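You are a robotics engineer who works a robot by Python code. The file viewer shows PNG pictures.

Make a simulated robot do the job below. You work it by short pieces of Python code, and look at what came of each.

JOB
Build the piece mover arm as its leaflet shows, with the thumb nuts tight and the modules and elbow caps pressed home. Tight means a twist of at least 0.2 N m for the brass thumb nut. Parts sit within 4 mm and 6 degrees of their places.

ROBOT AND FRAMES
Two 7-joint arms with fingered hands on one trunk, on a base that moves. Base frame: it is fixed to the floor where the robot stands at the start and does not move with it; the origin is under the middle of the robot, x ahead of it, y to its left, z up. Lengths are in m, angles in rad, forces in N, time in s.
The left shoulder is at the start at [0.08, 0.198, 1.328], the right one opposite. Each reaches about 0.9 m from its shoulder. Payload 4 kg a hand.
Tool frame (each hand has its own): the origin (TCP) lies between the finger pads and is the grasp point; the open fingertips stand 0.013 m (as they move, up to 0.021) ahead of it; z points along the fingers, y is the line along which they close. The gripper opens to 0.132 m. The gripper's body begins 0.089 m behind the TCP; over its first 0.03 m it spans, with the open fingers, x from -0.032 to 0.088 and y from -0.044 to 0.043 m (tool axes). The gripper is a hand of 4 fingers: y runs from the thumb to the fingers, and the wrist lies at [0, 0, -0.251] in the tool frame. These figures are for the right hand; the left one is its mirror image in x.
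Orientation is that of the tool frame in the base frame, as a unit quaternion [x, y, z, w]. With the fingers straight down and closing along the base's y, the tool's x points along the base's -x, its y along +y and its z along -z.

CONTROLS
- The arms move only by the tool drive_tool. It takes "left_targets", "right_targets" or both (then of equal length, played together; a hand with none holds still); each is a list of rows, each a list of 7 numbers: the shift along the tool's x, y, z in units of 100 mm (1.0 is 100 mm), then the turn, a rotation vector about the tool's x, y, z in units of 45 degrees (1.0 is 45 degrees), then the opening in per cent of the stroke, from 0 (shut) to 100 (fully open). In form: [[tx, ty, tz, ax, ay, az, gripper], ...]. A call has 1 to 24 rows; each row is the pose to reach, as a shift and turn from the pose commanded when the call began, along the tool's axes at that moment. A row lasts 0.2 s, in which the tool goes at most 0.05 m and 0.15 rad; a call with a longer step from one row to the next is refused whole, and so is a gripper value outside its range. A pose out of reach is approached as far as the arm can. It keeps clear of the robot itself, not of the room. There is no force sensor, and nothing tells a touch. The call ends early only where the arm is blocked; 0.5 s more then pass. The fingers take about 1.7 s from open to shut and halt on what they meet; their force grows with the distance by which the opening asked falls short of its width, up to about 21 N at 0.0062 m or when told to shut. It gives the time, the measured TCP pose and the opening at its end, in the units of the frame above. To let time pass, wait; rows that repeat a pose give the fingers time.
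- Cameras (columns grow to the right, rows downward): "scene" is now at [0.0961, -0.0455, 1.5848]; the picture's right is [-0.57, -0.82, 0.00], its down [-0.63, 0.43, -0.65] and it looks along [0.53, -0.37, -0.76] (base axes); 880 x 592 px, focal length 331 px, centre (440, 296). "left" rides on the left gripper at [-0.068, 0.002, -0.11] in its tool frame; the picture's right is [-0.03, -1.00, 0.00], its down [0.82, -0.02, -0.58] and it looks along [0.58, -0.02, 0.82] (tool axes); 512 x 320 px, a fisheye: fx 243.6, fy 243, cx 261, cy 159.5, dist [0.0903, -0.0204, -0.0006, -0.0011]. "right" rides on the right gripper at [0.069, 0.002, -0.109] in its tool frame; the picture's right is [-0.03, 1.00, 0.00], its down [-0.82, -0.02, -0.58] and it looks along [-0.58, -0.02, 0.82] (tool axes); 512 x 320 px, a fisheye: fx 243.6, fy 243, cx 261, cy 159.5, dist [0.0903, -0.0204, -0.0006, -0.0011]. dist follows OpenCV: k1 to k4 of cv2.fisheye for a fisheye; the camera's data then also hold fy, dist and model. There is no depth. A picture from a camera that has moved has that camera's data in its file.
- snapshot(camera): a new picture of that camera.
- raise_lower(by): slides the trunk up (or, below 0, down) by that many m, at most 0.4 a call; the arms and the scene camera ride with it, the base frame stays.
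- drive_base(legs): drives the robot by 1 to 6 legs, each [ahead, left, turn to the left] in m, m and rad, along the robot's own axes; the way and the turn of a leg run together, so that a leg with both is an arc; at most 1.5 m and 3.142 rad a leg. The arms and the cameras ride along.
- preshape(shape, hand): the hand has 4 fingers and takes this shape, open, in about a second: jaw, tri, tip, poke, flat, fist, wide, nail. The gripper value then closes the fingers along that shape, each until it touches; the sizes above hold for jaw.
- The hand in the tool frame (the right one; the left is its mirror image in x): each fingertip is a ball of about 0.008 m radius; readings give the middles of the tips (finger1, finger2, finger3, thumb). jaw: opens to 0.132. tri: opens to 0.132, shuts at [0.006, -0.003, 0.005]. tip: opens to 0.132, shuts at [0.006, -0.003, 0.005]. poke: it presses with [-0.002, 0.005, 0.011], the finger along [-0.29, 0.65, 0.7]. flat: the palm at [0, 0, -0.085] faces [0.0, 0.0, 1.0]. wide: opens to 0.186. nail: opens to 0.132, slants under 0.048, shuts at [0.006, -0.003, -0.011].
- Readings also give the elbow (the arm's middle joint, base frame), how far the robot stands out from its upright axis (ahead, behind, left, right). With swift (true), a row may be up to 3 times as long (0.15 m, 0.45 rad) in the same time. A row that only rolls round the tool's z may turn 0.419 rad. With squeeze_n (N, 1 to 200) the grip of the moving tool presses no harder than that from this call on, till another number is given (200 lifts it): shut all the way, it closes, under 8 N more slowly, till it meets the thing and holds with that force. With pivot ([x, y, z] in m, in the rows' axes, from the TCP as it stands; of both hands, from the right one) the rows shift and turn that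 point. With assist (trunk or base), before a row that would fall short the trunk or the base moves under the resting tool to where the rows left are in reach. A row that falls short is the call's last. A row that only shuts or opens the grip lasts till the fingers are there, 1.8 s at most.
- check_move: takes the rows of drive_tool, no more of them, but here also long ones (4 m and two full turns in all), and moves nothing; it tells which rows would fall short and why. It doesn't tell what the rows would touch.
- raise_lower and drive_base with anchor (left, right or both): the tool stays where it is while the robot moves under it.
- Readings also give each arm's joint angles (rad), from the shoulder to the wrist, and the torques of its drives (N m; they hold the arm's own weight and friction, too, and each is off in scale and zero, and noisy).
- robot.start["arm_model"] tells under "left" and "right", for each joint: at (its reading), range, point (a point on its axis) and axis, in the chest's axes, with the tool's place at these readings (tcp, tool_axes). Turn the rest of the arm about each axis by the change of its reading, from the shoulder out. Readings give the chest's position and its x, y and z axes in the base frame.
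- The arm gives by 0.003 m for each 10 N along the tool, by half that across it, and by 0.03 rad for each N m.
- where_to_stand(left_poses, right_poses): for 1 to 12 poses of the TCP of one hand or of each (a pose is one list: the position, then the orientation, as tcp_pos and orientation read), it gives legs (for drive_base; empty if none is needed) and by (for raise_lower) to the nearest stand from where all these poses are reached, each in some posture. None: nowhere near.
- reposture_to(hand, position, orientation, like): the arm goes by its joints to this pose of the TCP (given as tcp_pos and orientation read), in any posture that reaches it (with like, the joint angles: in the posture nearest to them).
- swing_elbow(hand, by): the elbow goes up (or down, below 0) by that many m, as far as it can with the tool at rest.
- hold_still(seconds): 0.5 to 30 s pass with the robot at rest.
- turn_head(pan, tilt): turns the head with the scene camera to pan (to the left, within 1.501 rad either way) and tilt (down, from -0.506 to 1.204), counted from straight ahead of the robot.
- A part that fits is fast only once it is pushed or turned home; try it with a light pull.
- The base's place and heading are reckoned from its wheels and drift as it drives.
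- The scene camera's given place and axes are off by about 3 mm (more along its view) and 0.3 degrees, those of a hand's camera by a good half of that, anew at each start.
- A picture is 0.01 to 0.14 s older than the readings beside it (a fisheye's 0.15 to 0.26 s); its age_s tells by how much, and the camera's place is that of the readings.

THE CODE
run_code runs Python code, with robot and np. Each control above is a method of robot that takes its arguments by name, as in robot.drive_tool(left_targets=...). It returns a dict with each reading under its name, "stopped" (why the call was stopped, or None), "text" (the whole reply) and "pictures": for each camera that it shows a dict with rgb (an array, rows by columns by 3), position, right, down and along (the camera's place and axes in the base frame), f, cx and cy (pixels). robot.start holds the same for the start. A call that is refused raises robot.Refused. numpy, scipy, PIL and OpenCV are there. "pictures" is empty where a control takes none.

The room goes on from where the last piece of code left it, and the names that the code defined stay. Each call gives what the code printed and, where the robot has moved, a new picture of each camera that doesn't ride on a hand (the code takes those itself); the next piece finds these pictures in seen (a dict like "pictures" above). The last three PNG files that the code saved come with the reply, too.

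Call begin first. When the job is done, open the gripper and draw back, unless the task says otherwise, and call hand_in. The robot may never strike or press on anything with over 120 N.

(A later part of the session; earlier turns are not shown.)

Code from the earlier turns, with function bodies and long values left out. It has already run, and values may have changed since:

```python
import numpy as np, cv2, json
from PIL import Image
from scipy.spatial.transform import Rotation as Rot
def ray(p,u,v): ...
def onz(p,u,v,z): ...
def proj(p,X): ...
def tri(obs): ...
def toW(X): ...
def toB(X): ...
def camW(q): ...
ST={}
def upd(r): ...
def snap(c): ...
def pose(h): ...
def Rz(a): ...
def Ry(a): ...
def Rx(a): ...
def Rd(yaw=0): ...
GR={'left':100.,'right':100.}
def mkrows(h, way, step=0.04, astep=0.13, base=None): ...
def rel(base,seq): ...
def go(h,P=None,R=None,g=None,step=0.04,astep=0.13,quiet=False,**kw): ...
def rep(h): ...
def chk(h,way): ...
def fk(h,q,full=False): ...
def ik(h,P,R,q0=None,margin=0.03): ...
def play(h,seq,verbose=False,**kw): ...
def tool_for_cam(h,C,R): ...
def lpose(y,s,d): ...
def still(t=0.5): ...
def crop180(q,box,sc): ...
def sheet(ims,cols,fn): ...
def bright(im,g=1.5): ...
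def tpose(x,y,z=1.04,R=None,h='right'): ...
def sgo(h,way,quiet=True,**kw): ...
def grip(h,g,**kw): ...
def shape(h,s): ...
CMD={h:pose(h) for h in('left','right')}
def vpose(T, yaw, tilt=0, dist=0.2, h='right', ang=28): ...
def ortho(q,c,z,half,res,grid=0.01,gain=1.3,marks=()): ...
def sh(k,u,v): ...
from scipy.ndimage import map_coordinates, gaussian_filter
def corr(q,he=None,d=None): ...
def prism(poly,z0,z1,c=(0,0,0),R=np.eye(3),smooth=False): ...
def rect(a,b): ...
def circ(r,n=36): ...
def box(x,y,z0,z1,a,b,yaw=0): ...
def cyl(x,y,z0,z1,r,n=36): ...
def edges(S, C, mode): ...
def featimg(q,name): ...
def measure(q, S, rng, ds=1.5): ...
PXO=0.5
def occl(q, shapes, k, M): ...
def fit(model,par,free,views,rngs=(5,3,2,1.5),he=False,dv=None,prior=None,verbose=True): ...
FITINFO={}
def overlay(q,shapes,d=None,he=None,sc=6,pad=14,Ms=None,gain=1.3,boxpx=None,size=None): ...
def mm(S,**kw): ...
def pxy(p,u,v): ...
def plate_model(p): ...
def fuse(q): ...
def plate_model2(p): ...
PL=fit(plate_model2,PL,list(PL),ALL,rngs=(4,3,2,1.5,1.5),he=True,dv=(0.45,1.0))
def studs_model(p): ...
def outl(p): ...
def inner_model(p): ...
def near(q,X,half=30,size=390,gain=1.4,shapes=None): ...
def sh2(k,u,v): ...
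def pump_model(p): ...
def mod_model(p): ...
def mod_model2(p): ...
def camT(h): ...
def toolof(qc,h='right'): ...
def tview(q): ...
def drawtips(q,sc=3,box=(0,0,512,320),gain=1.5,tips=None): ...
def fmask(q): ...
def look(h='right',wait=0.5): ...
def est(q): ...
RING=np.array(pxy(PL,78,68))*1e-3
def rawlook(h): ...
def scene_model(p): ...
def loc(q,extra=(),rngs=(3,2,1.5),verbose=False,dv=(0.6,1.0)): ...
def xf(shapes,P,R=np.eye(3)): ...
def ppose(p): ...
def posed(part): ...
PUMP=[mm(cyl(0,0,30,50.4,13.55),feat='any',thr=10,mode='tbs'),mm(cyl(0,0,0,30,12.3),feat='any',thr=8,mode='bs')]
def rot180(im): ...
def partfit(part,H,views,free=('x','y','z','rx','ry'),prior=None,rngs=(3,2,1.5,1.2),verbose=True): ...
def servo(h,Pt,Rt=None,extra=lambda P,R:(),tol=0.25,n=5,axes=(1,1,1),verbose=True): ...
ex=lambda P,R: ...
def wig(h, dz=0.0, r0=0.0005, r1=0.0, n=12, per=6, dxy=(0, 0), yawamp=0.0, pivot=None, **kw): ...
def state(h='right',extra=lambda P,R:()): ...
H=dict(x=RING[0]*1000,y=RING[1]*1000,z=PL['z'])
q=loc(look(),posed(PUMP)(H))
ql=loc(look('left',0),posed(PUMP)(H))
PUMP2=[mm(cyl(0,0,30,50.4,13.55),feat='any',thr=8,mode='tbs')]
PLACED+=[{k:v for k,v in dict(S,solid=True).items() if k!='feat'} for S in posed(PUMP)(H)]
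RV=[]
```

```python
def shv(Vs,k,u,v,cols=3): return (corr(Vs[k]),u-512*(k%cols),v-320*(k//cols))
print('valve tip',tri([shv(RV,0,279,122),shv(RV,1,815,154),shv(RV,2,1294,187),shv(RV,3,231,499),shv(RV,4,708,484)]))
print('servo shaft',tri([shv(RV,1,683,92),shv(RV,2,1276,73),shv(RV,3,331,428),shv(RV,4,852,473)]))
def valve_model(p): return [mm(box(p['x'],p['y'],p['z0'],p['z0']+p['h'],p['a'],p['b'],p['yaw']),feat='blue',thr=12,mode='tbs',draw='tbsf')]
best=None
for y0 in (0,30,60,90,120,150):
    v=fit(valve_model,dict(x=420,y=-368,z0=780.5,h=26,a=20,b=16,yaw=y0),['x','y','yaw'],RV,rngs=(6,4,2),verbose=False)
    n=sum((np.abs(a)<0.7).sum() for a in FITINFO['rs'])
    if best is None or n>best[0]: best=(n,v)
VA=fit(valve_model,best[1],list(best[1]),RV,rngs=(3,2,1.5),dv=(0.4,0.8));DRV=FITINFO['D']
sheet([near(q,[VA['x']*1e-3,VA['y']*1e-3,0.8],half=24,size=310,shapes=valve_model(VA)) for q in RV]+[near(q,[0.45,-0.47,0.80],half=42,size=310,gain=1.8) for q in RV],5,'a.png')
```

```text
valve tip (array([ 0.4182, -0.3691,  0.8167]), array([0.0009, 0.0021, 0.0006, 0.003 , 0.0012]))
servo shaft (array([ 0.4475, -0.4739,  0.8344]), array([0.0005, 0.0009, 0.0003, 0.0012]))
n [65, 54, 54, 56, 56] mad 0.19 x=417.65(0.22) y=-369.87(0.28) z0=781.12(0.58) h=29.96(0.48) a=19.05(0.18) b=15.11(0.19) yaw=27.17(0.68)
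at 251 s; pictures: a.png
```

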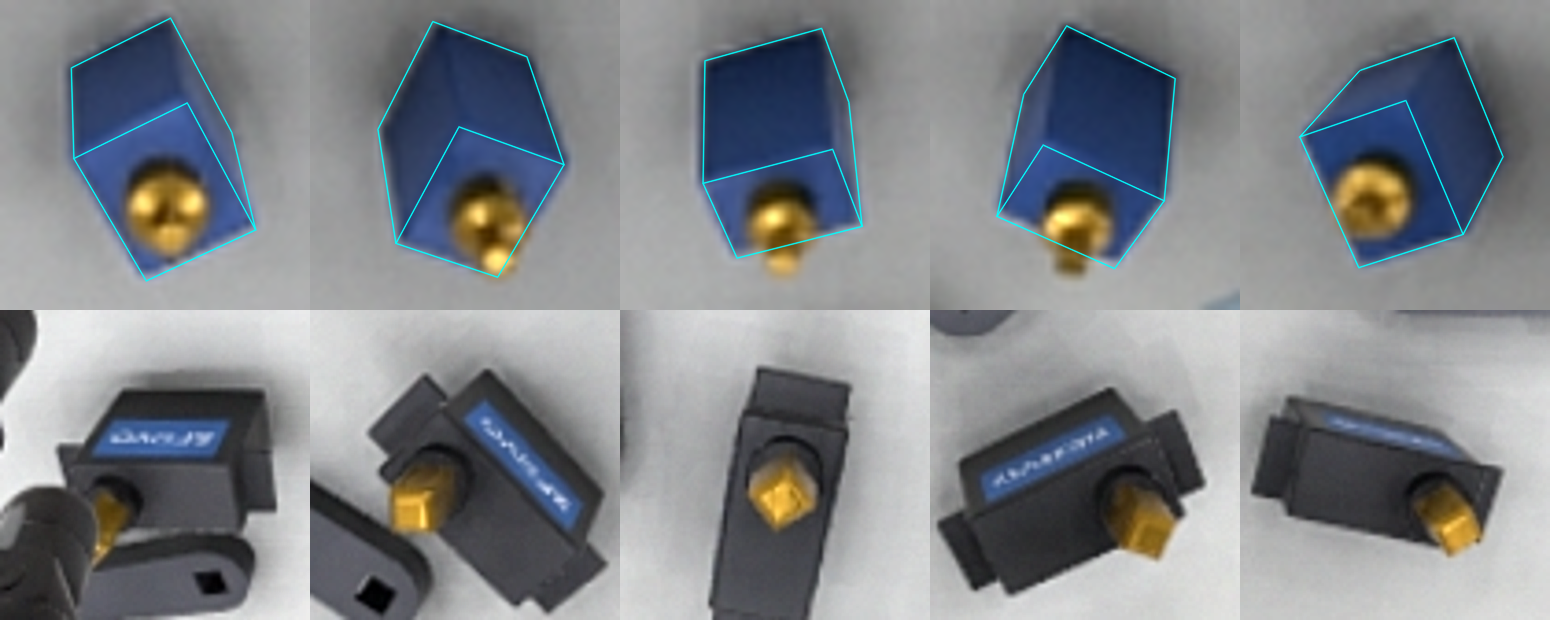

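```python
ZT=780.8
def Hto(H): return ppose(H)
def toH(P,R):
    a=Rot.from_matrix(R).as_euler('XYZ',degrees=True)
    return dict(x=P[0]*1000,y=P[1]*1000,z=P[2]*1000,rx=a[0],ry=a[1],yaw=a[2])
def fmtH(H): return ' '.join('%s=%.2f'%(k,v) for k,v in H.items())
def toolfor(H,Ttp):
    # tool pose that puts the held part at pose H ; Ttp=(t,R) part in tool
    P,R=ppose(H);Rt=R@Ttp[1].T;return P-Rt@Ttp[0],Rt
def partat(tool,Ttp): return toH(tool[0]+tool[1]@Ttp[0],tool[1]@Ttp[1])
def ttp(tool,H):
    P,R=ppose(H);return tool[1].T@(P-tool[0]),tool[1].T@R
def grasp_T(pt,dyaw,gx=0.018,tilt=0,tipz=0.005):
    # part point pt (m, part frame) between the tips at tool x=gx ; tool yaw = part yaw + dyaw
    Rpt=Rd(dyaw)@Ry(tilt);Rtp=Rpt.T
    return np.array([gx,0,tipz])-Rtp@np.array(pt),Rtp
def fixed(q):
    o=corr(q);o['hand']=q['cam'];o['cam']='fixed';o['_F']=q.setdefault('_F',{});o['tool']=toolof(o,q['cam']);return o
def refit(part,H,q,free=('x','y','yaw'),rngs=(5,3,2,1.5),verbose=True):
    return fit(posed(part),H,list(free),q if isinstance(q,list) else [q],rngs=rngs,verbose=verbose,prior=dict(x=10,y=10,yaw=10))
def opn(w): return float(np.clip(w/1.32,0,100))
def show(qs,part,H,half=40,size=500,extra=(),fn='a.png',gain=1.4,cols=3,up=0.015):
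    ims=[]
    for q in qs:
        im=near(q,np.array([H['x'],H['y'],H['z']])*1e-3+[0,0,up],half=half,size=size,gain=gain,shapes=posed(part)(H)+list(extra))
        ims.append(im.rotate(180))
    sheet(ims,min(cols,len(ims)),fn)
VALVE=[mm(box(0,0,0,30,19.1,15.1),feat='blue',thr=10,mode='tbs',draw='tbsf')]
HV=dict(x=VA['x'],y=VA['y'],z=ZT,rx=0,ry=0,yaw=VA['yaw'])
G=grasp_T([0,0,0.022],-90)
P,R=toolfor(HV,G);print(P)
sgo('right',[([0.44,-0.38,0.9],Rd(90),None),(P+[0,0,0.06],R,opn(40))],quiet=False)
grip('right',opn(40))
q=fixed(look());HV=refit(VALVE,HV,q);show([q],VALVE,HV,half=70)
```

```text
[ 0.4259 -0.3859  0.8078]
SKIP [array([ 0.44, -0.38,  0.9 ]), array([ 0.426, -0.386,  0.868])] right hand would fall short: row 4, 5 (row 4: joint 3, 7 at its end (1 is at the shoulder); short by 0.006 m and 2.601 rad; another posture of the arm reaches the last pose; with assist the robot looks for a place from which the rows are in reach)
n [26] mad 0.18 x=418.06(0.28) y=-370.05(0.27) yaw=27.20(2.80)
at 254 s; pictures: scene, a.png
```

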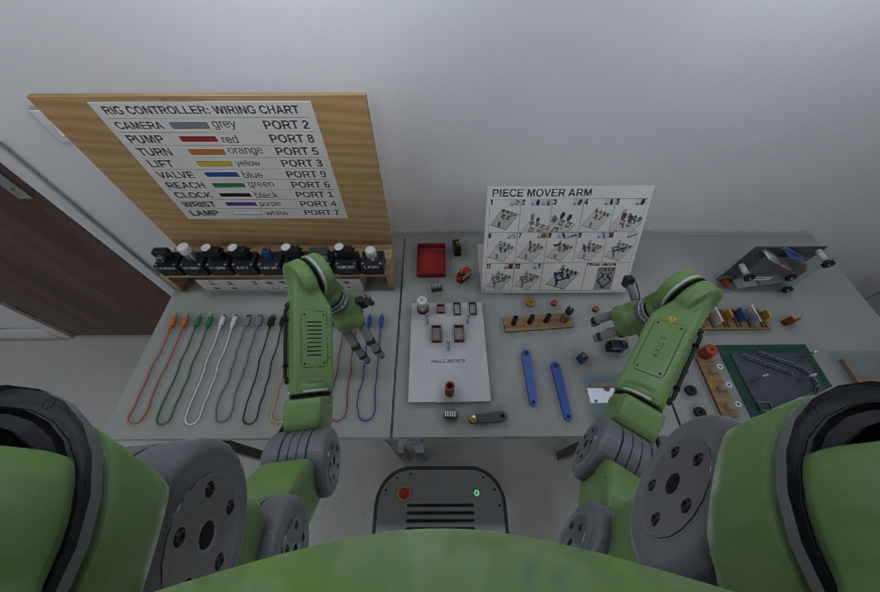

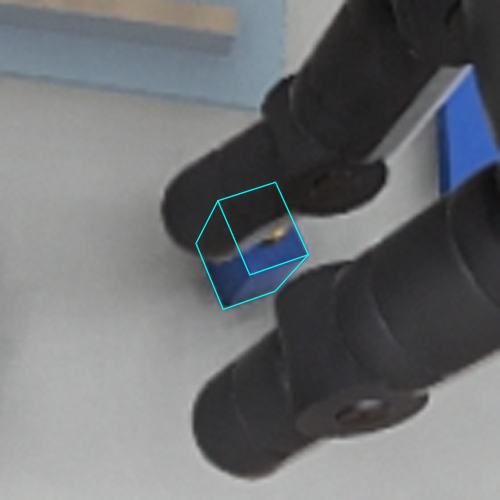

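```python
def yawof(R):
    y=R[:,1];return np.degrees(np.arctan2(-y[0],y[1]))
def curyaw(h):
    y=yawof(CMD[h][1]);q=ST[h+'_joint angles']
    # unwrap using joint 7
    if h=='right': g=np.degrees(1.15-q[6]-1.0*(q[0]+0.46))
    else: g=np.degrees(2.4+q[6]+1.0*(q[0]+0.1))
    return y+360*np.round((g-y)/360)
def must(h,way,**kw):
    for w in way:
        if not sgo(h,[w],**kw): raise RuntimeError('unreachable')
def travel(h,P,R,yaw=None,zs=0.905,g=None,via=()):
    # up, across (turning the proper way round), down
    P0,R0=CMD[h];y0=curyaw(h);y1=yawof(R) if yaw is None else yaw
    z=max(zs,P[2]);way=[]
    if P0[2]<z-1e-4: way.append((np.r_[P0[:2],z],R0,None))
    pts=[np.r_[P0[:2],max(z,P0[2])]]+[np.r_[v[:2],z] for v in via]+[np.r_[P[:2],z]]
    n=max(len(pts)-1,int(np.ceil(abs(y1-y0)/100)))
    T0=Rot.from_matrix(Rd(y0).T@R0);T1=Rot.from_matrix(Rd(y1).T@R)
    for i in range(1,n+1):
        t=i/n;s=t*(len(pts)-1);k=min(int(s),len(pts)-2);pp=pts[k]+(pts[k+1]-pts[k])*(s-k)
        Tt=T0*Rot.from_rotvec((T0.inv()*T1).as_rotvec()*t)
        way.append((pp,Rd(y0+(y1-y0)*t)@Tt.as_matrix(),g))
    must(h,way)
    if P[2]<z-1e-4: must(h,[(np.array(P),R,g)],step=0.025)
print(curyaw('right'),curyaw('left'))
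travel('right',P+[0,0,0.06],R);rep('right')
q=fixed(look());HV=refit(VALVE,HV,q);show([q],VALVE,HV,half=70)
```

```text
190.00000000000003 105.0
right P [ 0.4265 -0.3836  0.8689] err mm [0.7 2.3 1.1] rot deg [ 0.17 -0.19 -0.01] w 0.0408 q [0.483, 0.077, 0.244, 1.655, 2.086, 2.595, 1.124]
n [68] mad 0.45 x=417.32(0.14) y=-369.40(0.14) yaw=27.48(1.09)
at 264 s; pictures: scene, a.png
```

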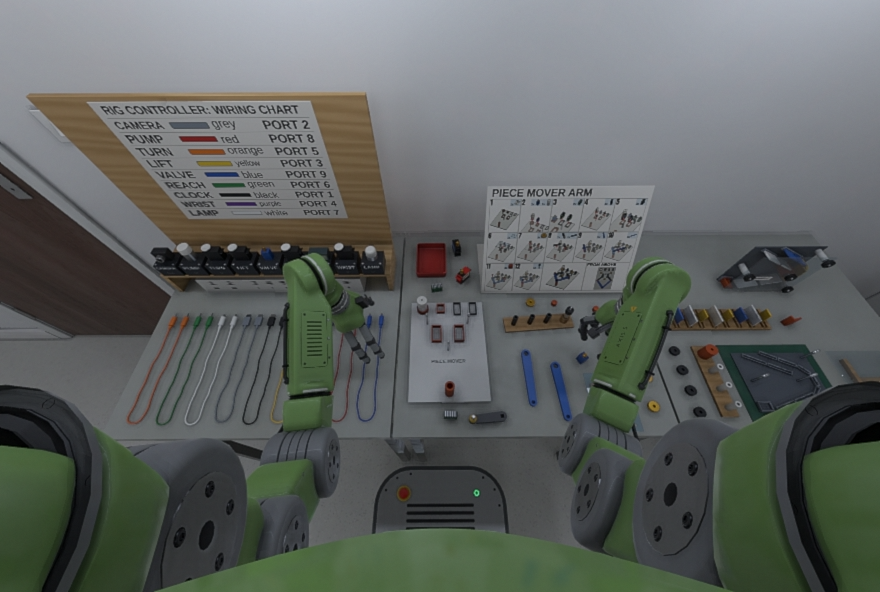

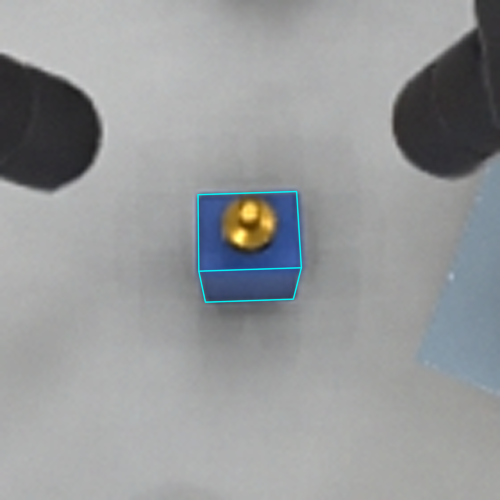

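```python
def settle(h,dP=(0,0,0),dR=None,r=0.0008,n=8,**kw):
    # small shift, ending with a fading wobble that frees the joints' friction
    P0,R0=CMD[h];P1=P0+np.array(dP);R1=R0 if dR is None else dR@R0;seq=[]
    for i in range(n):
        a=2*np.pi*i/4;rr=r*(1-i/n)
        seq.append((P1+[rr*np.cos(a),rr*np.sin(a),0],R1,GR[h]))
    seq.append((P1,R1,GR[h]));return play(h,seq,**kw)
def align_grasp(h,part,H,G,dz=0.0,n=3,tol=0.5,free=('x','y','yaw'),usez=True):
    for i in range(n+1):
        q=fixed(look(h));H=refit(part,H,q,free=free,rngs=(3,2,1.5),verbose=False);nn=len(FITINFO['rs'][0])
        Pt,Rt=toolfor(H,G);Pt=Pt+[0,0,dz];P,R=q['tool'];e=Pt-P;er=np.degrees(Rot.from_matrix(Rt@R.T).as_rotvec())
        print('  align',fmtH(H),'n',nn,'e',np.round(e*1000,2),'rot',np.round(er,2))
        if np.linalg.norm(e)>0.008 or nn<8: raise RuntimeError('align: too far off')
        if (np.abs(e[:2]).max()*1000<tol and abs(e[2])<0.0008 and abs(er[2])<1.2) or i==n: break
        dR=Rz(er[2]*0.8) if abs(er[2])>0.8 else None
        if dR is not None: Pt=toolfor(H,G)[0]+[0,0,dz]
        settle(h,e*[0.8,0.8,0.8*usez],dR)
    return q,H
def close(h,w,sq=21):
    grip(h,opn(w+5));r=grip(h,0,squeeze_n=sq);still(0.5);return ST[h+'_grip_width']
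def release(h,w): return grip(h,opn(w),squeeze_n=200)
def lift(h,dz,step=0.02): go(h,CMD[h][0]+[0,0,dz],step=step,quiet=True)
P,R=toolfor(HV,G)
go('right',P+[0,0,0.003],R,step=0.015,quiet=True);go('right',P,R,quiet=True)
q,HV=align_grasp('right',VALVE,HV,G)
print(close('right',19));q1=fixed(look());print(q1['tips'])
H1=refit(VALVE,HV,q1,rngs=(2,1.5));TT=ttp(q1['tool'],H1);print(TT[0],G[0])
lift('right',0.01,0.005);lift('right',0.03)
q2=fixed(look());H2=partat(q2['tool'],TT);print(fmtH(H2))
sheet([near(q,ppose(HV)[0]+[0,0,.015],45,500,1.4,posed(VALVE)(HV)),near(q1,ppose(H1)[0]+[0,0,.015],45,500,1.4,posed(VALVE)(H1)),near(q2,ppose(H2)[0]+[0,0,.015],45,500,1.4,posed(VALVE)(H2))],3,'a.png')
```

```text
align x=417.05 y=-368.82 z=780.80 rx=0.00 ry=0.00 yaw=27.45 n 100 e [-0.72 -1.23 -0.78] rot [-0.1   0.21  0.27]
  align x=418.14 y=-369.19 z=780.80 rx=0.00 ry=0.00 yaw=27.52 n 101 e [0.35 0.16 0.3 ] rot [-0.11  0.27  0.34]
0.0101
[[ 17.9  17.3   3.5]
 [-18.2   5.2   4.1]
 [-17.9  -4.3   3.8]
 [ 18.5 -12.6   4.2]]
n [33] mad 0.20 x=418.23(8.84) y=-369.36(4.68) yaw=28.00(1.18)
[0.0177 0.0001 0.0266] [0.018 0.    0.027]
x=416.29 y=-370.66 z=820.81 rx=0.02 ry=0.06 yaw=28.02
at 275 s; pictures: scene, a.png
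```

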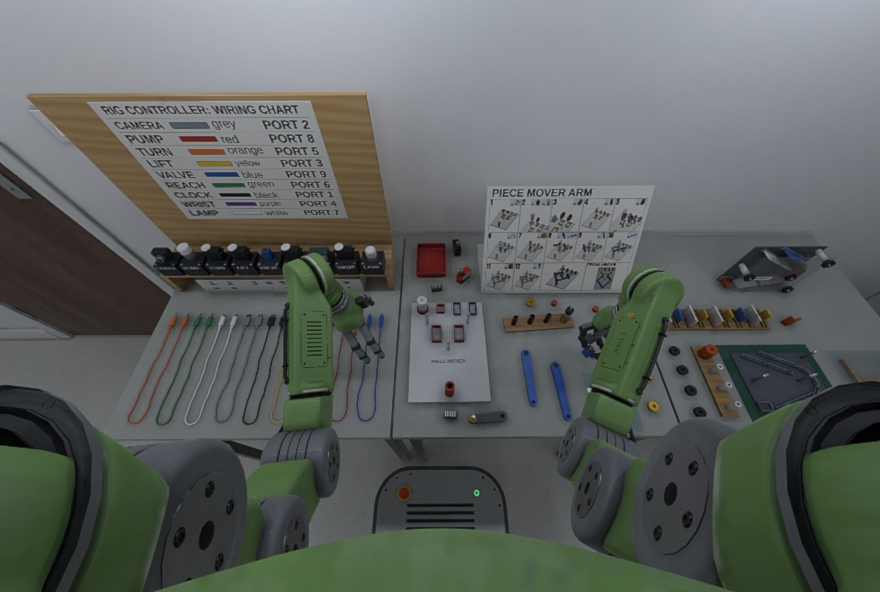

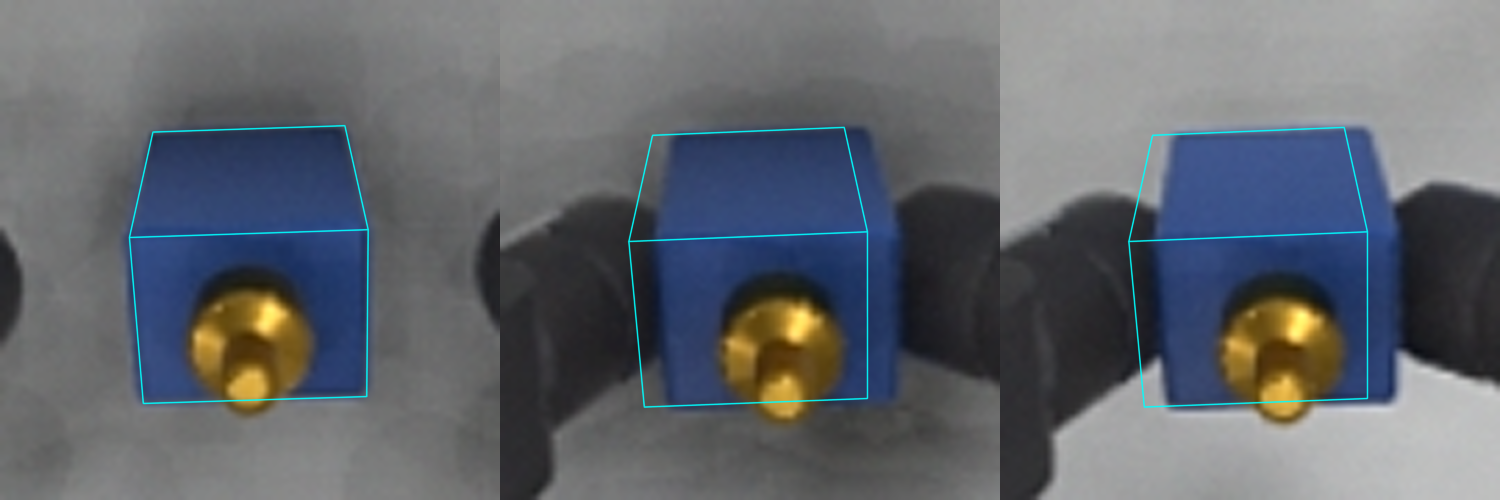

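```python
def nomask(q): o=dict(q);o['mask']=None;return o
H2=partfit(VALVE,H2,[nomask(q2)],free=('x','y','z','rx','ry','yaw'),rngs=(7,4,2,1.5),prior=dict(z=0.3,rx=3,ry=3));TT=ttp(q2['tool'],H2)
print(TT[0],np.degrees(Rot.from_matrix(TT[1]@G[1].T).as_rotvec()))
def target(u,v,z,yaw=0):
    x,y=pxy(PL,u,v);return dict(x=x,y=y,z=z,rx=0,ry=0,yaw=PL['yaw']+yaw)
def up(H,dz): o=dict(H);o['z']+=dz;return o
HT=target(78,18,PL['z'])
P,R=toolfor(up(HT,PL['vh']+8),TT);print(P,yawof(R))
travel('right',P+[0,0,0.04],R,zs=0.91);go('right',P,R,step=0.012,quiet=True)
def both(part,TT,free=('x','y','z','rx','ry','yaw'),prior=None,useleft=True,rngs=(4,2.5,1.5,1.2),usemask=False,verbose=True,h='right'):
    q=look(h);H=partat(est(q),TT);q=loc(q,posed(part)(H));H=partat(q['tool'],TT);vs=[q]
    if useleft: vs.append(loc(look('left' if h=='right' else 'right',0),posed(part)(H)))
    pr=dict(z=0.4,rx=2,ry=2,x=2,y=2);pr.update(prior or {})
    occ=[{k:v for k,v in S.items() if k!='feat'} for S in scene_model(PL)]
    H=fit(posed(part),H,list(free),vs if usemask else [nomask(v) for v in vs],rngs=rngs,prior=dict(dict(yaw=3),**pr),verbose=verbose)
    return vs,H,ttp(q['tool'],H)
vs,H,TT=both(VALVE,TT);print(fmtH(H),'|',fmtH(HT),TT[0],[(v['n'],v['mad']) for v in vs])
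show(vs,VALVE,H,half=50,size=700,extra=plate_model(PL),up=0.005)
```

```text
n [101] mad 0.31 x=418.08(0.23) y=-369.59(0.17) z=820.99(0.29) rx=0.40(0.44) ry=1.21(0.54) yaw=27.36(0.69)
[0.0179 0.0022 0.0265] [ 1.1405  0.8952 -0.165 ]
[ 0.5643 -0.0253  0.8357] -89.750863637231
n [69, 31] mad 0.27 x=566.87(0.24) y=-9.09(0.29) z=810.75(0.28) rx=-0.00(0.68) ry=0.50(0.53) yaw=0.35(0.77)
x=566.87 y=-9.09 z=810.75 rx=-0.00 ry=0.50 yaw=0.35 | x=566.98 y=-7.83 z=789.45 rx=0.00 ry=0.00 yaw=0.41 [0.0179 0.002  0.026 ] [(269, np.float64(0.18557963286235749)), (204, np.float64(0.21324388858127213))]
at 281 s; pictures: scene, a.png
```

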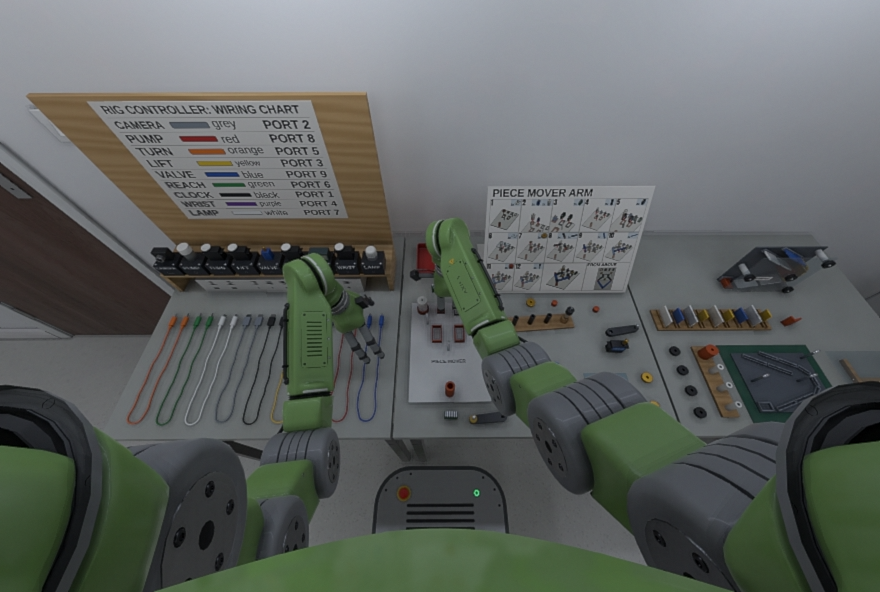

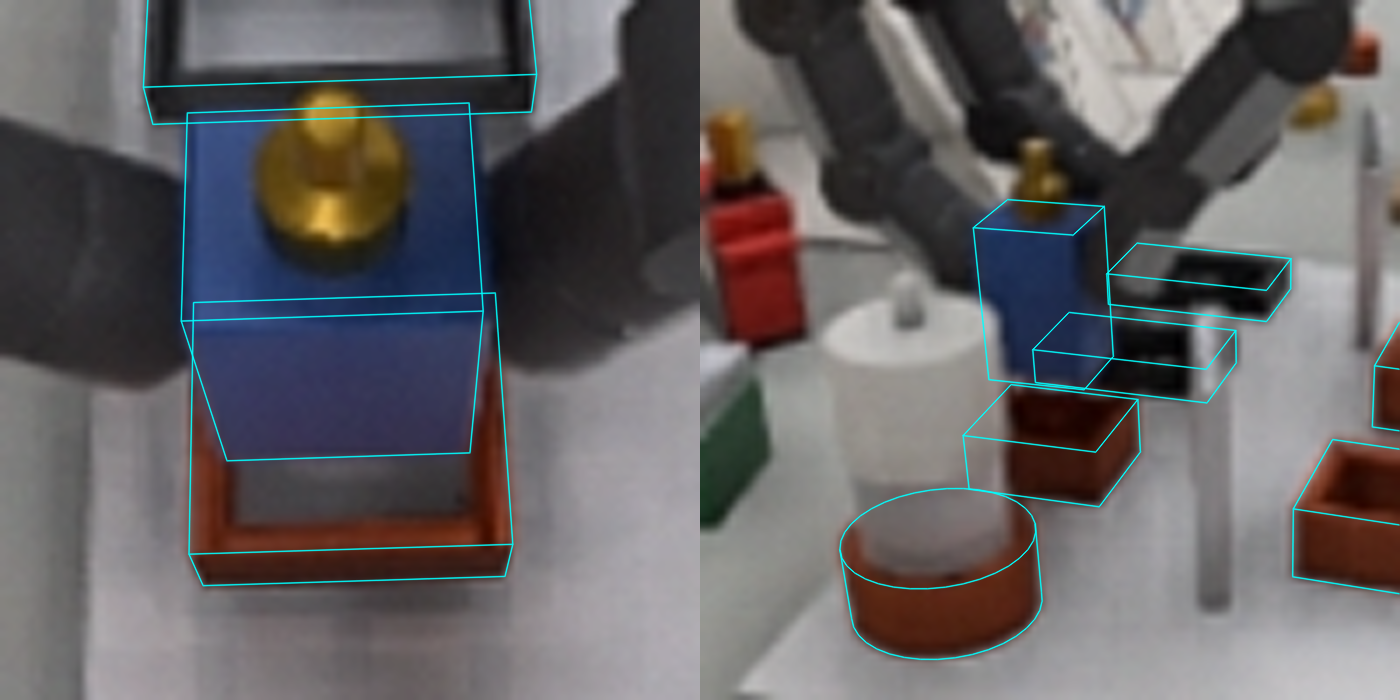

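```python
def align(part,TT,HT,n=5,tol=0.3,rtol=0.9,useleft=False,free=('x','y','z','rx','ry','yaw'),prior=None,h='right',lim=9,ztol=0.6,rotax=(1,1,1),**kw):
    for i in range(n+1):
        vs,H,TT=both(part,TT,free=free,prior=prior,useleft=useleft,verbose=False,h=h,rngs=(2.5,1.5,1.2),**kw);nn=[len(a) for a in FITINFO['rs']]
        P,R=ppose(H);Pt,Rt=ppose(HT);e=Pt-P;er=np.degrees(Rot.from_matrix(Rt@R.T).as_rotvec())*rotax
        print('  e',np.round(e*1000,2),'rot',np.round(er,2),'n',nn,vs[0]['n'],'inhand',np.round(TT[0]*1000,2))
        if np.linalg.norm(e)*1000>lim: raise RuntimeError('too far')
        if (np.abs(e[:2]).max()*1000<tol and abs(e[2])*1000<ztol and np.abs(er).max()<rtol) or i==n: break
        g=np.where(np.abs(e)>0.0012,0.95,0.7);dP=e*g;dR=None
        if np.abs(er).max()>rtol*0.8:
            dR=Rot.from_rotvec(np.radians(er*0.8)).as_matrix();dP=dP+(np.eye(3)-dR)@(P-vs[0]['tool'][0])
        settle(h,dP,dR)
    return vs,H,TT
def status(part,TT,HT,**kw):
    vs,H,TT2=both(part,TT,verbose=False,rngs=(3,2,1.5,1.2),**dict(dict(useleft=False),**kw));P=vs[0]['tool'][0];h=kw.get('h','right')
    print('rel',' '.join('%s=%.2f'%(k,H[k]-HT[k]) for k in H),'tool-cmd',np.round((P-CMD[h][0])*1000,2),'inhand',np.round(TT2[0]*1000,2),'tq',ST[h+'_joint torques'][1:4])
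    return vs,H,TT2
vs,H,TT=align(VALVE,TT,up(HT,PL['vh']+1.5))
wig('right',-0.004,0.0004,0.0004,n=12);vs,H,TT2=status(VALVE,TT,HT)
show(vs,VALVE,H,half=50,size=500,extra=plate_model(PL),up=0.005)
```

```text
e [ 0.13  1.02 -8.47] rot [-0.36 -0.49  0.16] n [66] 251 inhand [18.12  2.   25.81]
  e [-0.05 -1.77  0.11] rot [-3.59  1.54 -0.49] n [88] 264 inhand [19.86  2.02 25.5 ]
  e [-0.11 -1.83 -0.52] rot [-1.33  1.35  1.53] n [101] 259 inhand [20.63  2.45 25.15]
  e [-0.53  0.09 -0.63] rot [ 0.44  0.11 -0.93] n [81] 269 inhand [20.11  2.45 24.97]
  e [-0.14  0.19 -0.06] rot [ 0.33  0.25 -0.3 ] n [82] 247 inhand [20.04  2.55 24.72]
rel x=0.26 y=1.85 z=12.00 rx=2.81 ry=-0.42 yaw=0.81 tool-cmd [0.02 0.77 3.24] inhand [21.41  2.74 24.4 ] tq [14.2, 8.55, 4.8]
at 296 s; pictures: scene, a.png
```

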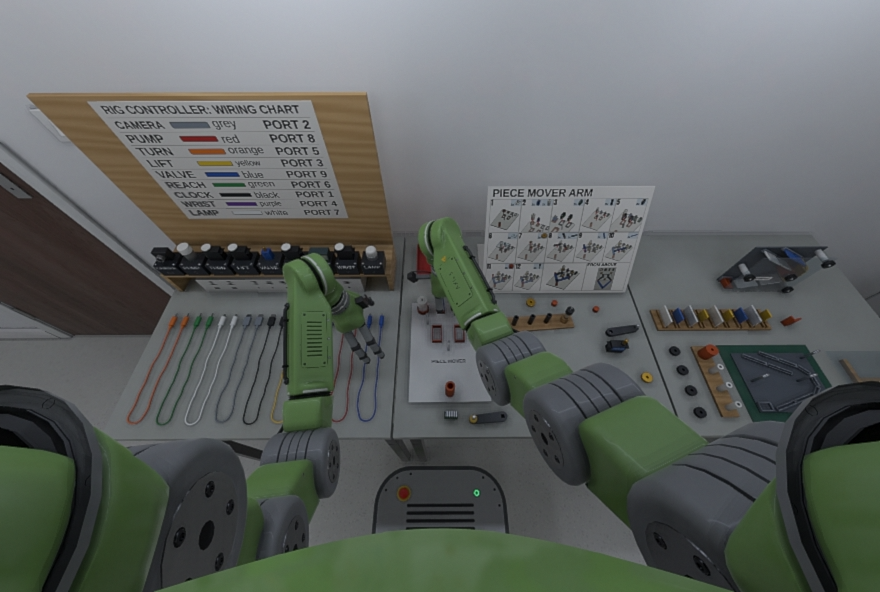

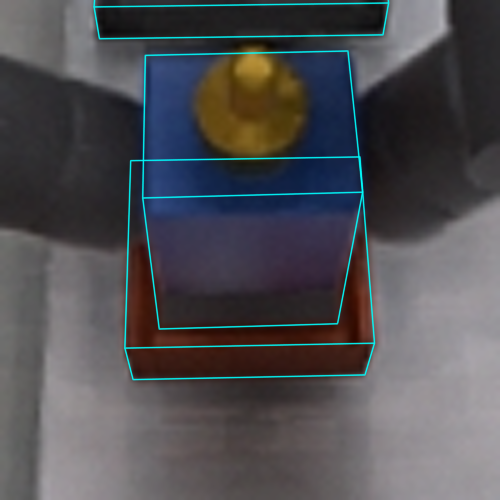

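```python
def featimg(q,name):
    F=q.setdefault('_F',{})
    if name not in F:
        a=q['rgb'].astype(np.float32);r,g,b=a[...,0],a[...,1],a[...,2];l=(r+g+b)/3
        f={'dark':lambda:-l,'light':lambda:l,'nb':lambda:-b,'nr':lambda:-r,'orange':lambda:r-(g+b)/2,'blue':lambda:b-r,
           'blue+':lambda:np.clip(b-(r+g)/2,2,None),'yellow':lambda:(r+g)/2-b,'green':lambda:g-(r+b)/2,'green+':lambda:np.clip(g-(r+b)/2,0,None),
           'yellow+':lambda:np.clip(np.minimum(r,g*1.25)-b,5,None),'ldark':lambda:-60*np.log(l+8)}[name]()
        F[name]=gaussian_filter(f,0.5)
    return F[name]
lift('right',0.016,0.006)
VALVE=[mm(box(0,0,0,30,19.1,15.1),feat='blue+',thr=7,mode='tbs',draw='tbsf'),mm(cyl(0,0,30,35,5),draw='tbsf')]
TT=(np.array([0.017,0.0022,0.0258]),G[1])
vs,H,TT=both(VALVE,TT,rngs=(6,4,2.5,1.5),prior=dict(rx=8,z=1));print(fmtH(H),TT[0])
show(vs,VALVE,H,half=45,size=700,up=0.012)
```

```text
n [99, 33] mad 0.29 x=566.23(0.23) y=-10.15(0.17) z=814.07(0.34) rx=-4.54(0.43) ry=1.03(0.50) yaw=0.61(0.68)
x=566.23 y=-10.15 z=814.07 rx=-4.54 ry=1.03 yaw=0.61 [0.0179 0.002  0.0253]
at 297 s; pictures: scene, a.png
```

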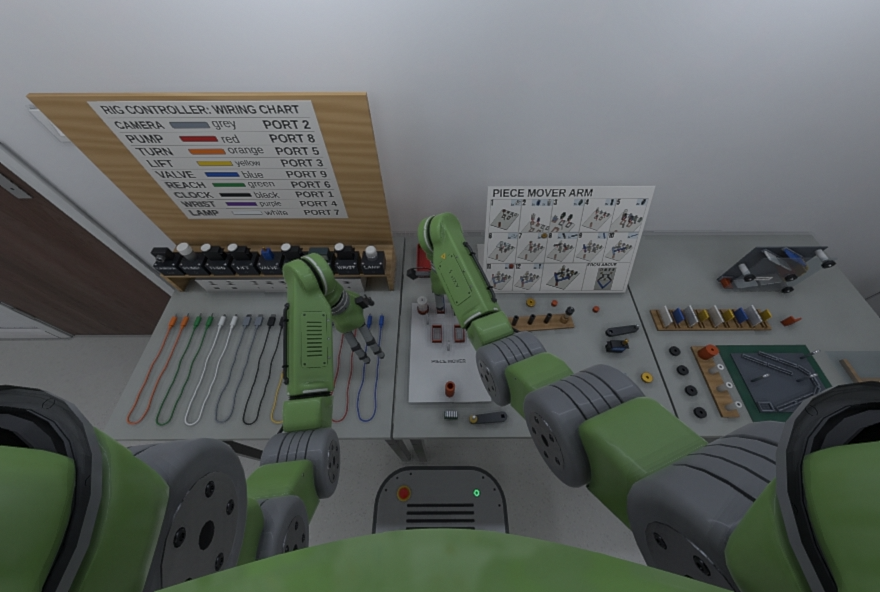

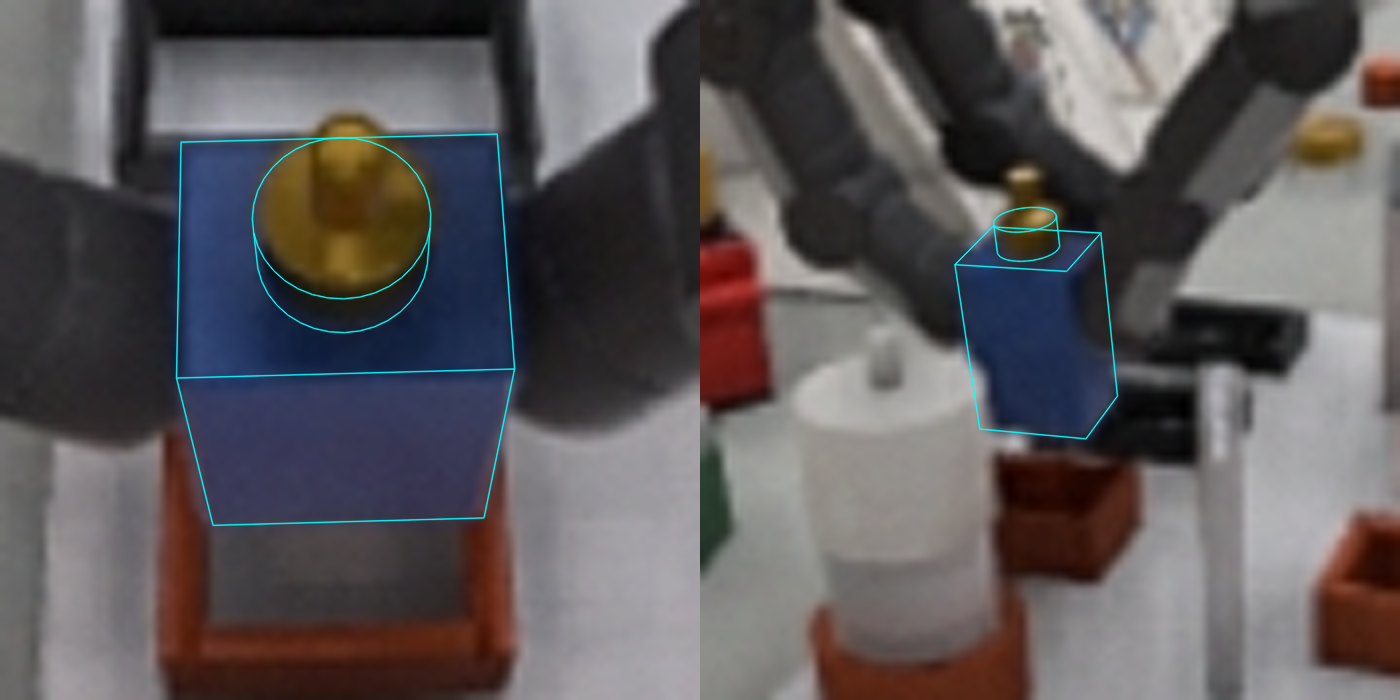

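```python
def where(part,TT,h='right'):
    q=look(h);H=partat(est(q),TT);q=loc(q,posed(part)(H));return q,partat(q['tool'],TT)
def alignF(part,TT,HT,n=6,tol=0.3,rtol=0.7,h='right',lim=16,ztol=0.6,rotax=(1,1,1)):
    for i in range(n+1):
        q,H=where(part,TT,h)
        P,R=ppose(H);Pt,Rt=ppose(HT);e=Pt-P;er=np.degrees(Rot.from_matrix(Rt@R.T).as_rotvec())*rotax
        print('  e',np.round(e*1000,2),'rot',np.round(er,2),'n',q['n'],'mad %.2f'%q['mad'])
        if np.linalg.norm(e)*1000>lim: raise RuntimeError('too far')
        if (np.abs(e[:2]).max()*1000<tol and abs(e[2])*1000<ztol and np.abs(er).max()<rtol) or i==n: break
        g=np.where(np.abs(e)>0.0012,0.95,0.7);dP=e*g;dR=None
        if np.abs(er).max()>rtol*0.8:
            dR=Rot.from_rotvec(np.radians(er*0.9)).as_matrix();dP=dP+(np.eye(3)-dR)@(P-q['tool'][0])
        settle(h,dP,dR)
    return q,H
def stat(part,TT,HT,h='right'):
    q,H=where(part,TT,h)
    print('rel',' '.join('%s=%.2f'%(k,(H[k]-HT[k]+180)%360-180) for k in H),'tool-cmd',np.round((q['tool'][0]-CMD[h][0])*1000,2),'tq',ST[h+'_joint torques'][1:4],'w',ST[h+'_grip_width'])
    return q,H
q,H=alignF(VALVE,TT,up(HT,PL['vh']+8),n=1)
q,H=alignF(VALVE,TT,up(HT,PL['vh']+1.5));qa,Ha=q,H
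wig('right',-0.004,0.0004,0.0004,n=12);q,H=stat(VALVE,TT,HT)
sheet([rot180(near(qq,ppose(HH)[0]+[0,0,.012],45,600,1.4,posed(VALVE)(HH))) for qq,HH in((qa,Ha),(q,H))],2,'a.png')
```

```text
e [ 0.74  2.25 -4.99] rot [ 4.54 -1.04 -0.17] n 253 mad 0.15
  e [ 0.17  0.68 -0.35] rot [ 0.57 -0.39 -0.22] n 256 mad 0.18
  e [ 0.22  0.73 -6.81] rot [ 0.57 -0.39 -0.21] n 269 mad 0.19
  e [-0.66 -0.01 -0.49] rot [0.11 0.05 0.32] n 254 mad 0.16
  e [ 0.19  0.26 -0.14] rot [0.14 0.09 0.33] n 250 mad 0.16
rel x=-0.83 y=-0.51 z=10.09 rx=-0.13 ry=-0.07 yaw=-0.30 tool-cmd [-0.47 -0.5   1.67] tq [15.63, 9.97, 6.42] w 0.0092
at 309 s; pictures: scene, a.png
```

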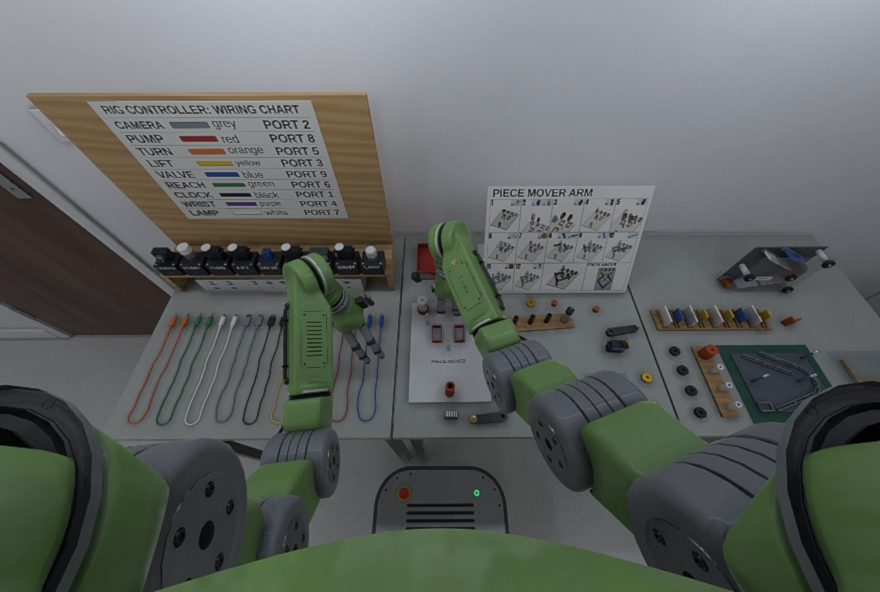

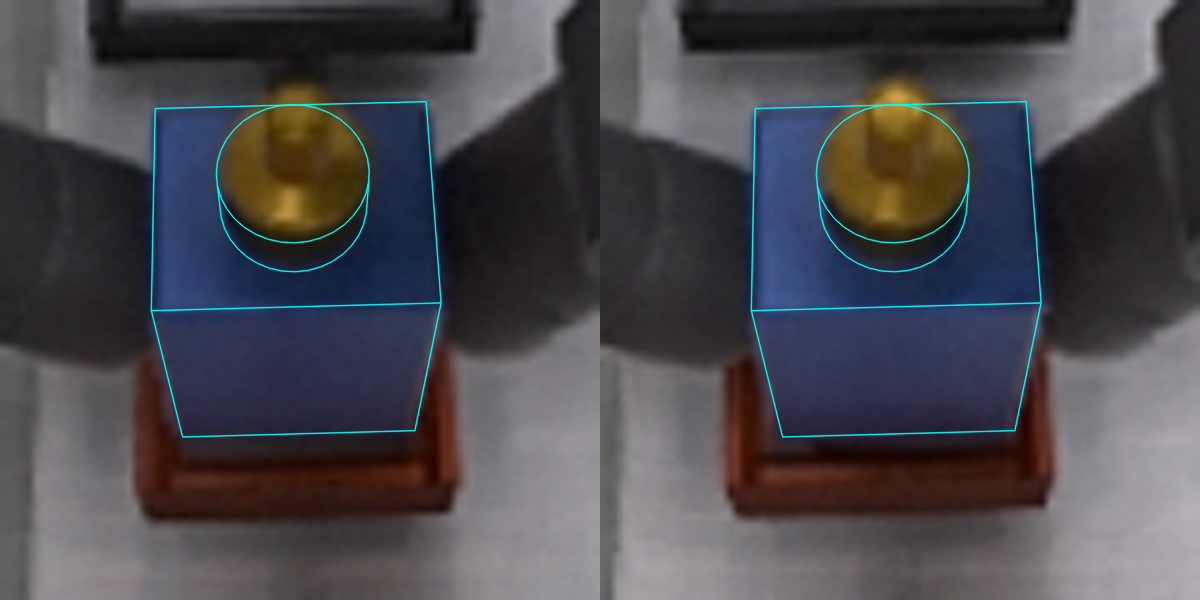

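```python
wig('right',-0.001,0.0006,0.0003,n=12,dxy=(0.0005,0.0006));q,H=stat(VALVE,TT,HT)
if H['z']-HT['z']<9.3:
    wig('right',-0.004,0.0003,0.0003,n=12);q,H=stat(VALVE,TT,HT)
show([q],VALVE,H,half=45,size=500)
```

```text
rel x=-0.03 y=0.69 z=8.82 rx=-0.17 ry=-0.07 yaw=-0.30 tool-cmd [-0.17  0.12  1.41] tq [15.76, 10.34, 6.81] w 0.0092
rel x=-0.10 y=0.28 z=4.25 rx=-0.16 ry=-0.07 yaw=-0.22 tool-cmd [-0.21 -0.3   0.84] tq [16.67, 10.46, 6.62] w 0.0093
at 315 s; pictures: scene, a.png
```

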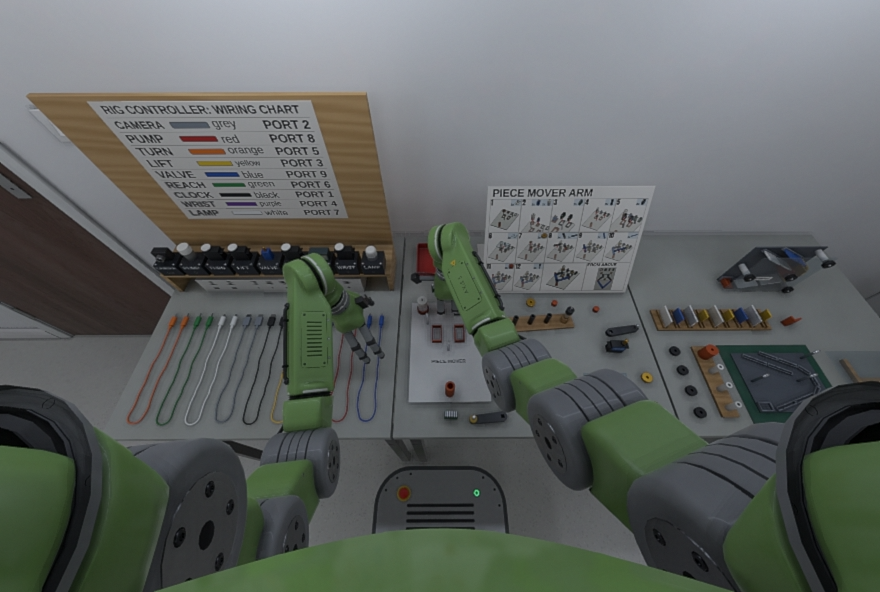

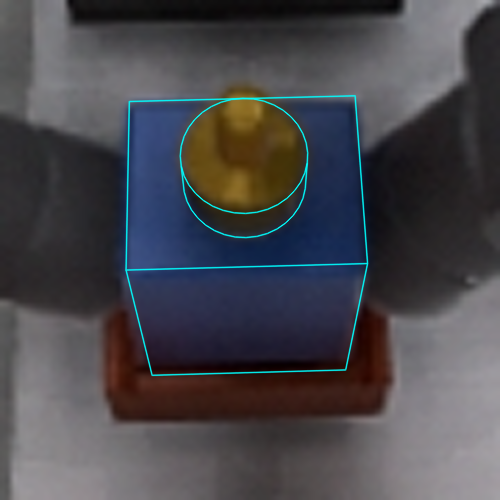

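```python
wig('right',-0.0065,0.0002,0.0,n=12);q,H=stat(VALVE,TT,HT)
lift('right',0.0015);release('right',32);lift('right',0.04,0.015)
q=loc(look(),posed(VALVE)(HT));ql=loc(look('left',0),posed(VALVE)(HT))
H=partfit(VALVE,HT,[q,ql],free=('x','y','z','yaw'),prior=dict(z=3));print(fmtH(HT))
def solid(shapes): return [{k:v for k,v in dict(S,solid=True).items() if k!='feat'} for S in shapes]
PLACED+=solid(posed(VALVE)(HT))
lift('right',0.04)
FV={}
must('right',[([0.47,-0.02,0.875],Rd(-75),None)])
must('left',[([0.47,0.17,0.88],Rd(105)@Ry(35),None)])
for w in(0,16,32,50):
    grip('right',opn(w));qq=look('right');FV[w]=(fixed(look('left',0)),fixed(qq)['tool'])
def toolplane(q,tool,x,res=4000,yr=0.09,z0=-0.11,z1=0.02,gain=1.8):
    ny=int(2*yr*res);nz=int((z1-z0)*res);Z,Y=np.meshgrid(z0+(np.arange(nz)+.5)/res,-yr+(np.arange(ny)+.5)/res,indexing='ij')
    X=np.stack([np.full(Y.size,x),Y.ravel(),Z.ravel()],1)@tool[1].T+tool[0]
    uv=(proj(q,X)-PXO).astype(np.float32).reshape(nz,ny,2);im=np.clip(cv2.remap(q['rgb'],uv[...,0],uv[...,1],cv2.INTER_CUBIC)*gain,0,255).astype(np.uint8);ov=im.copy()
    for y in np.arange(-80,81,10): c=int((y*1e-3+yr)*res);cv2.line(ov,(c,0),(c,nz),(0,255,255),1);cv2.putText(ov,str(y),(c+1,nz-3),0,0.35,(255,0,0),1)
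    for z in np.arange(-100,20,10): c=int((z*1e-3-z0)*res);cv2.line(ov,(0,c),(ny,c),(0,255,255),1);cv2.putText(ov,str(z),(1,c-2),0,0.35,(255,0,0),1)
    return Image.fromarray(cv2.addWeighted(im,0.55,ov,0.45,0))
sheet([toolplane(*FV[w],0.018) for w in FV],2,'a.png')
```

```text
rel x=0.11 y=0.58 z=0.28 rx=0.07 ry=-0.10 yaw=-0.29 tool-cmd [-0.03 -0.1   3.29] tq [14.17, 8.81, 5.55] w 0.0093
n [49, 15] mad 0.32 x=567.12(0.10) y=-8.04(0.32) z=789.11(0.70) yaw=0.45(1.02)
x=566.98 y=-7.83 z=789.45 rx=0.00 ry=0.00 yaw=0.41
at 332 s; pictures: scene, a.png
```

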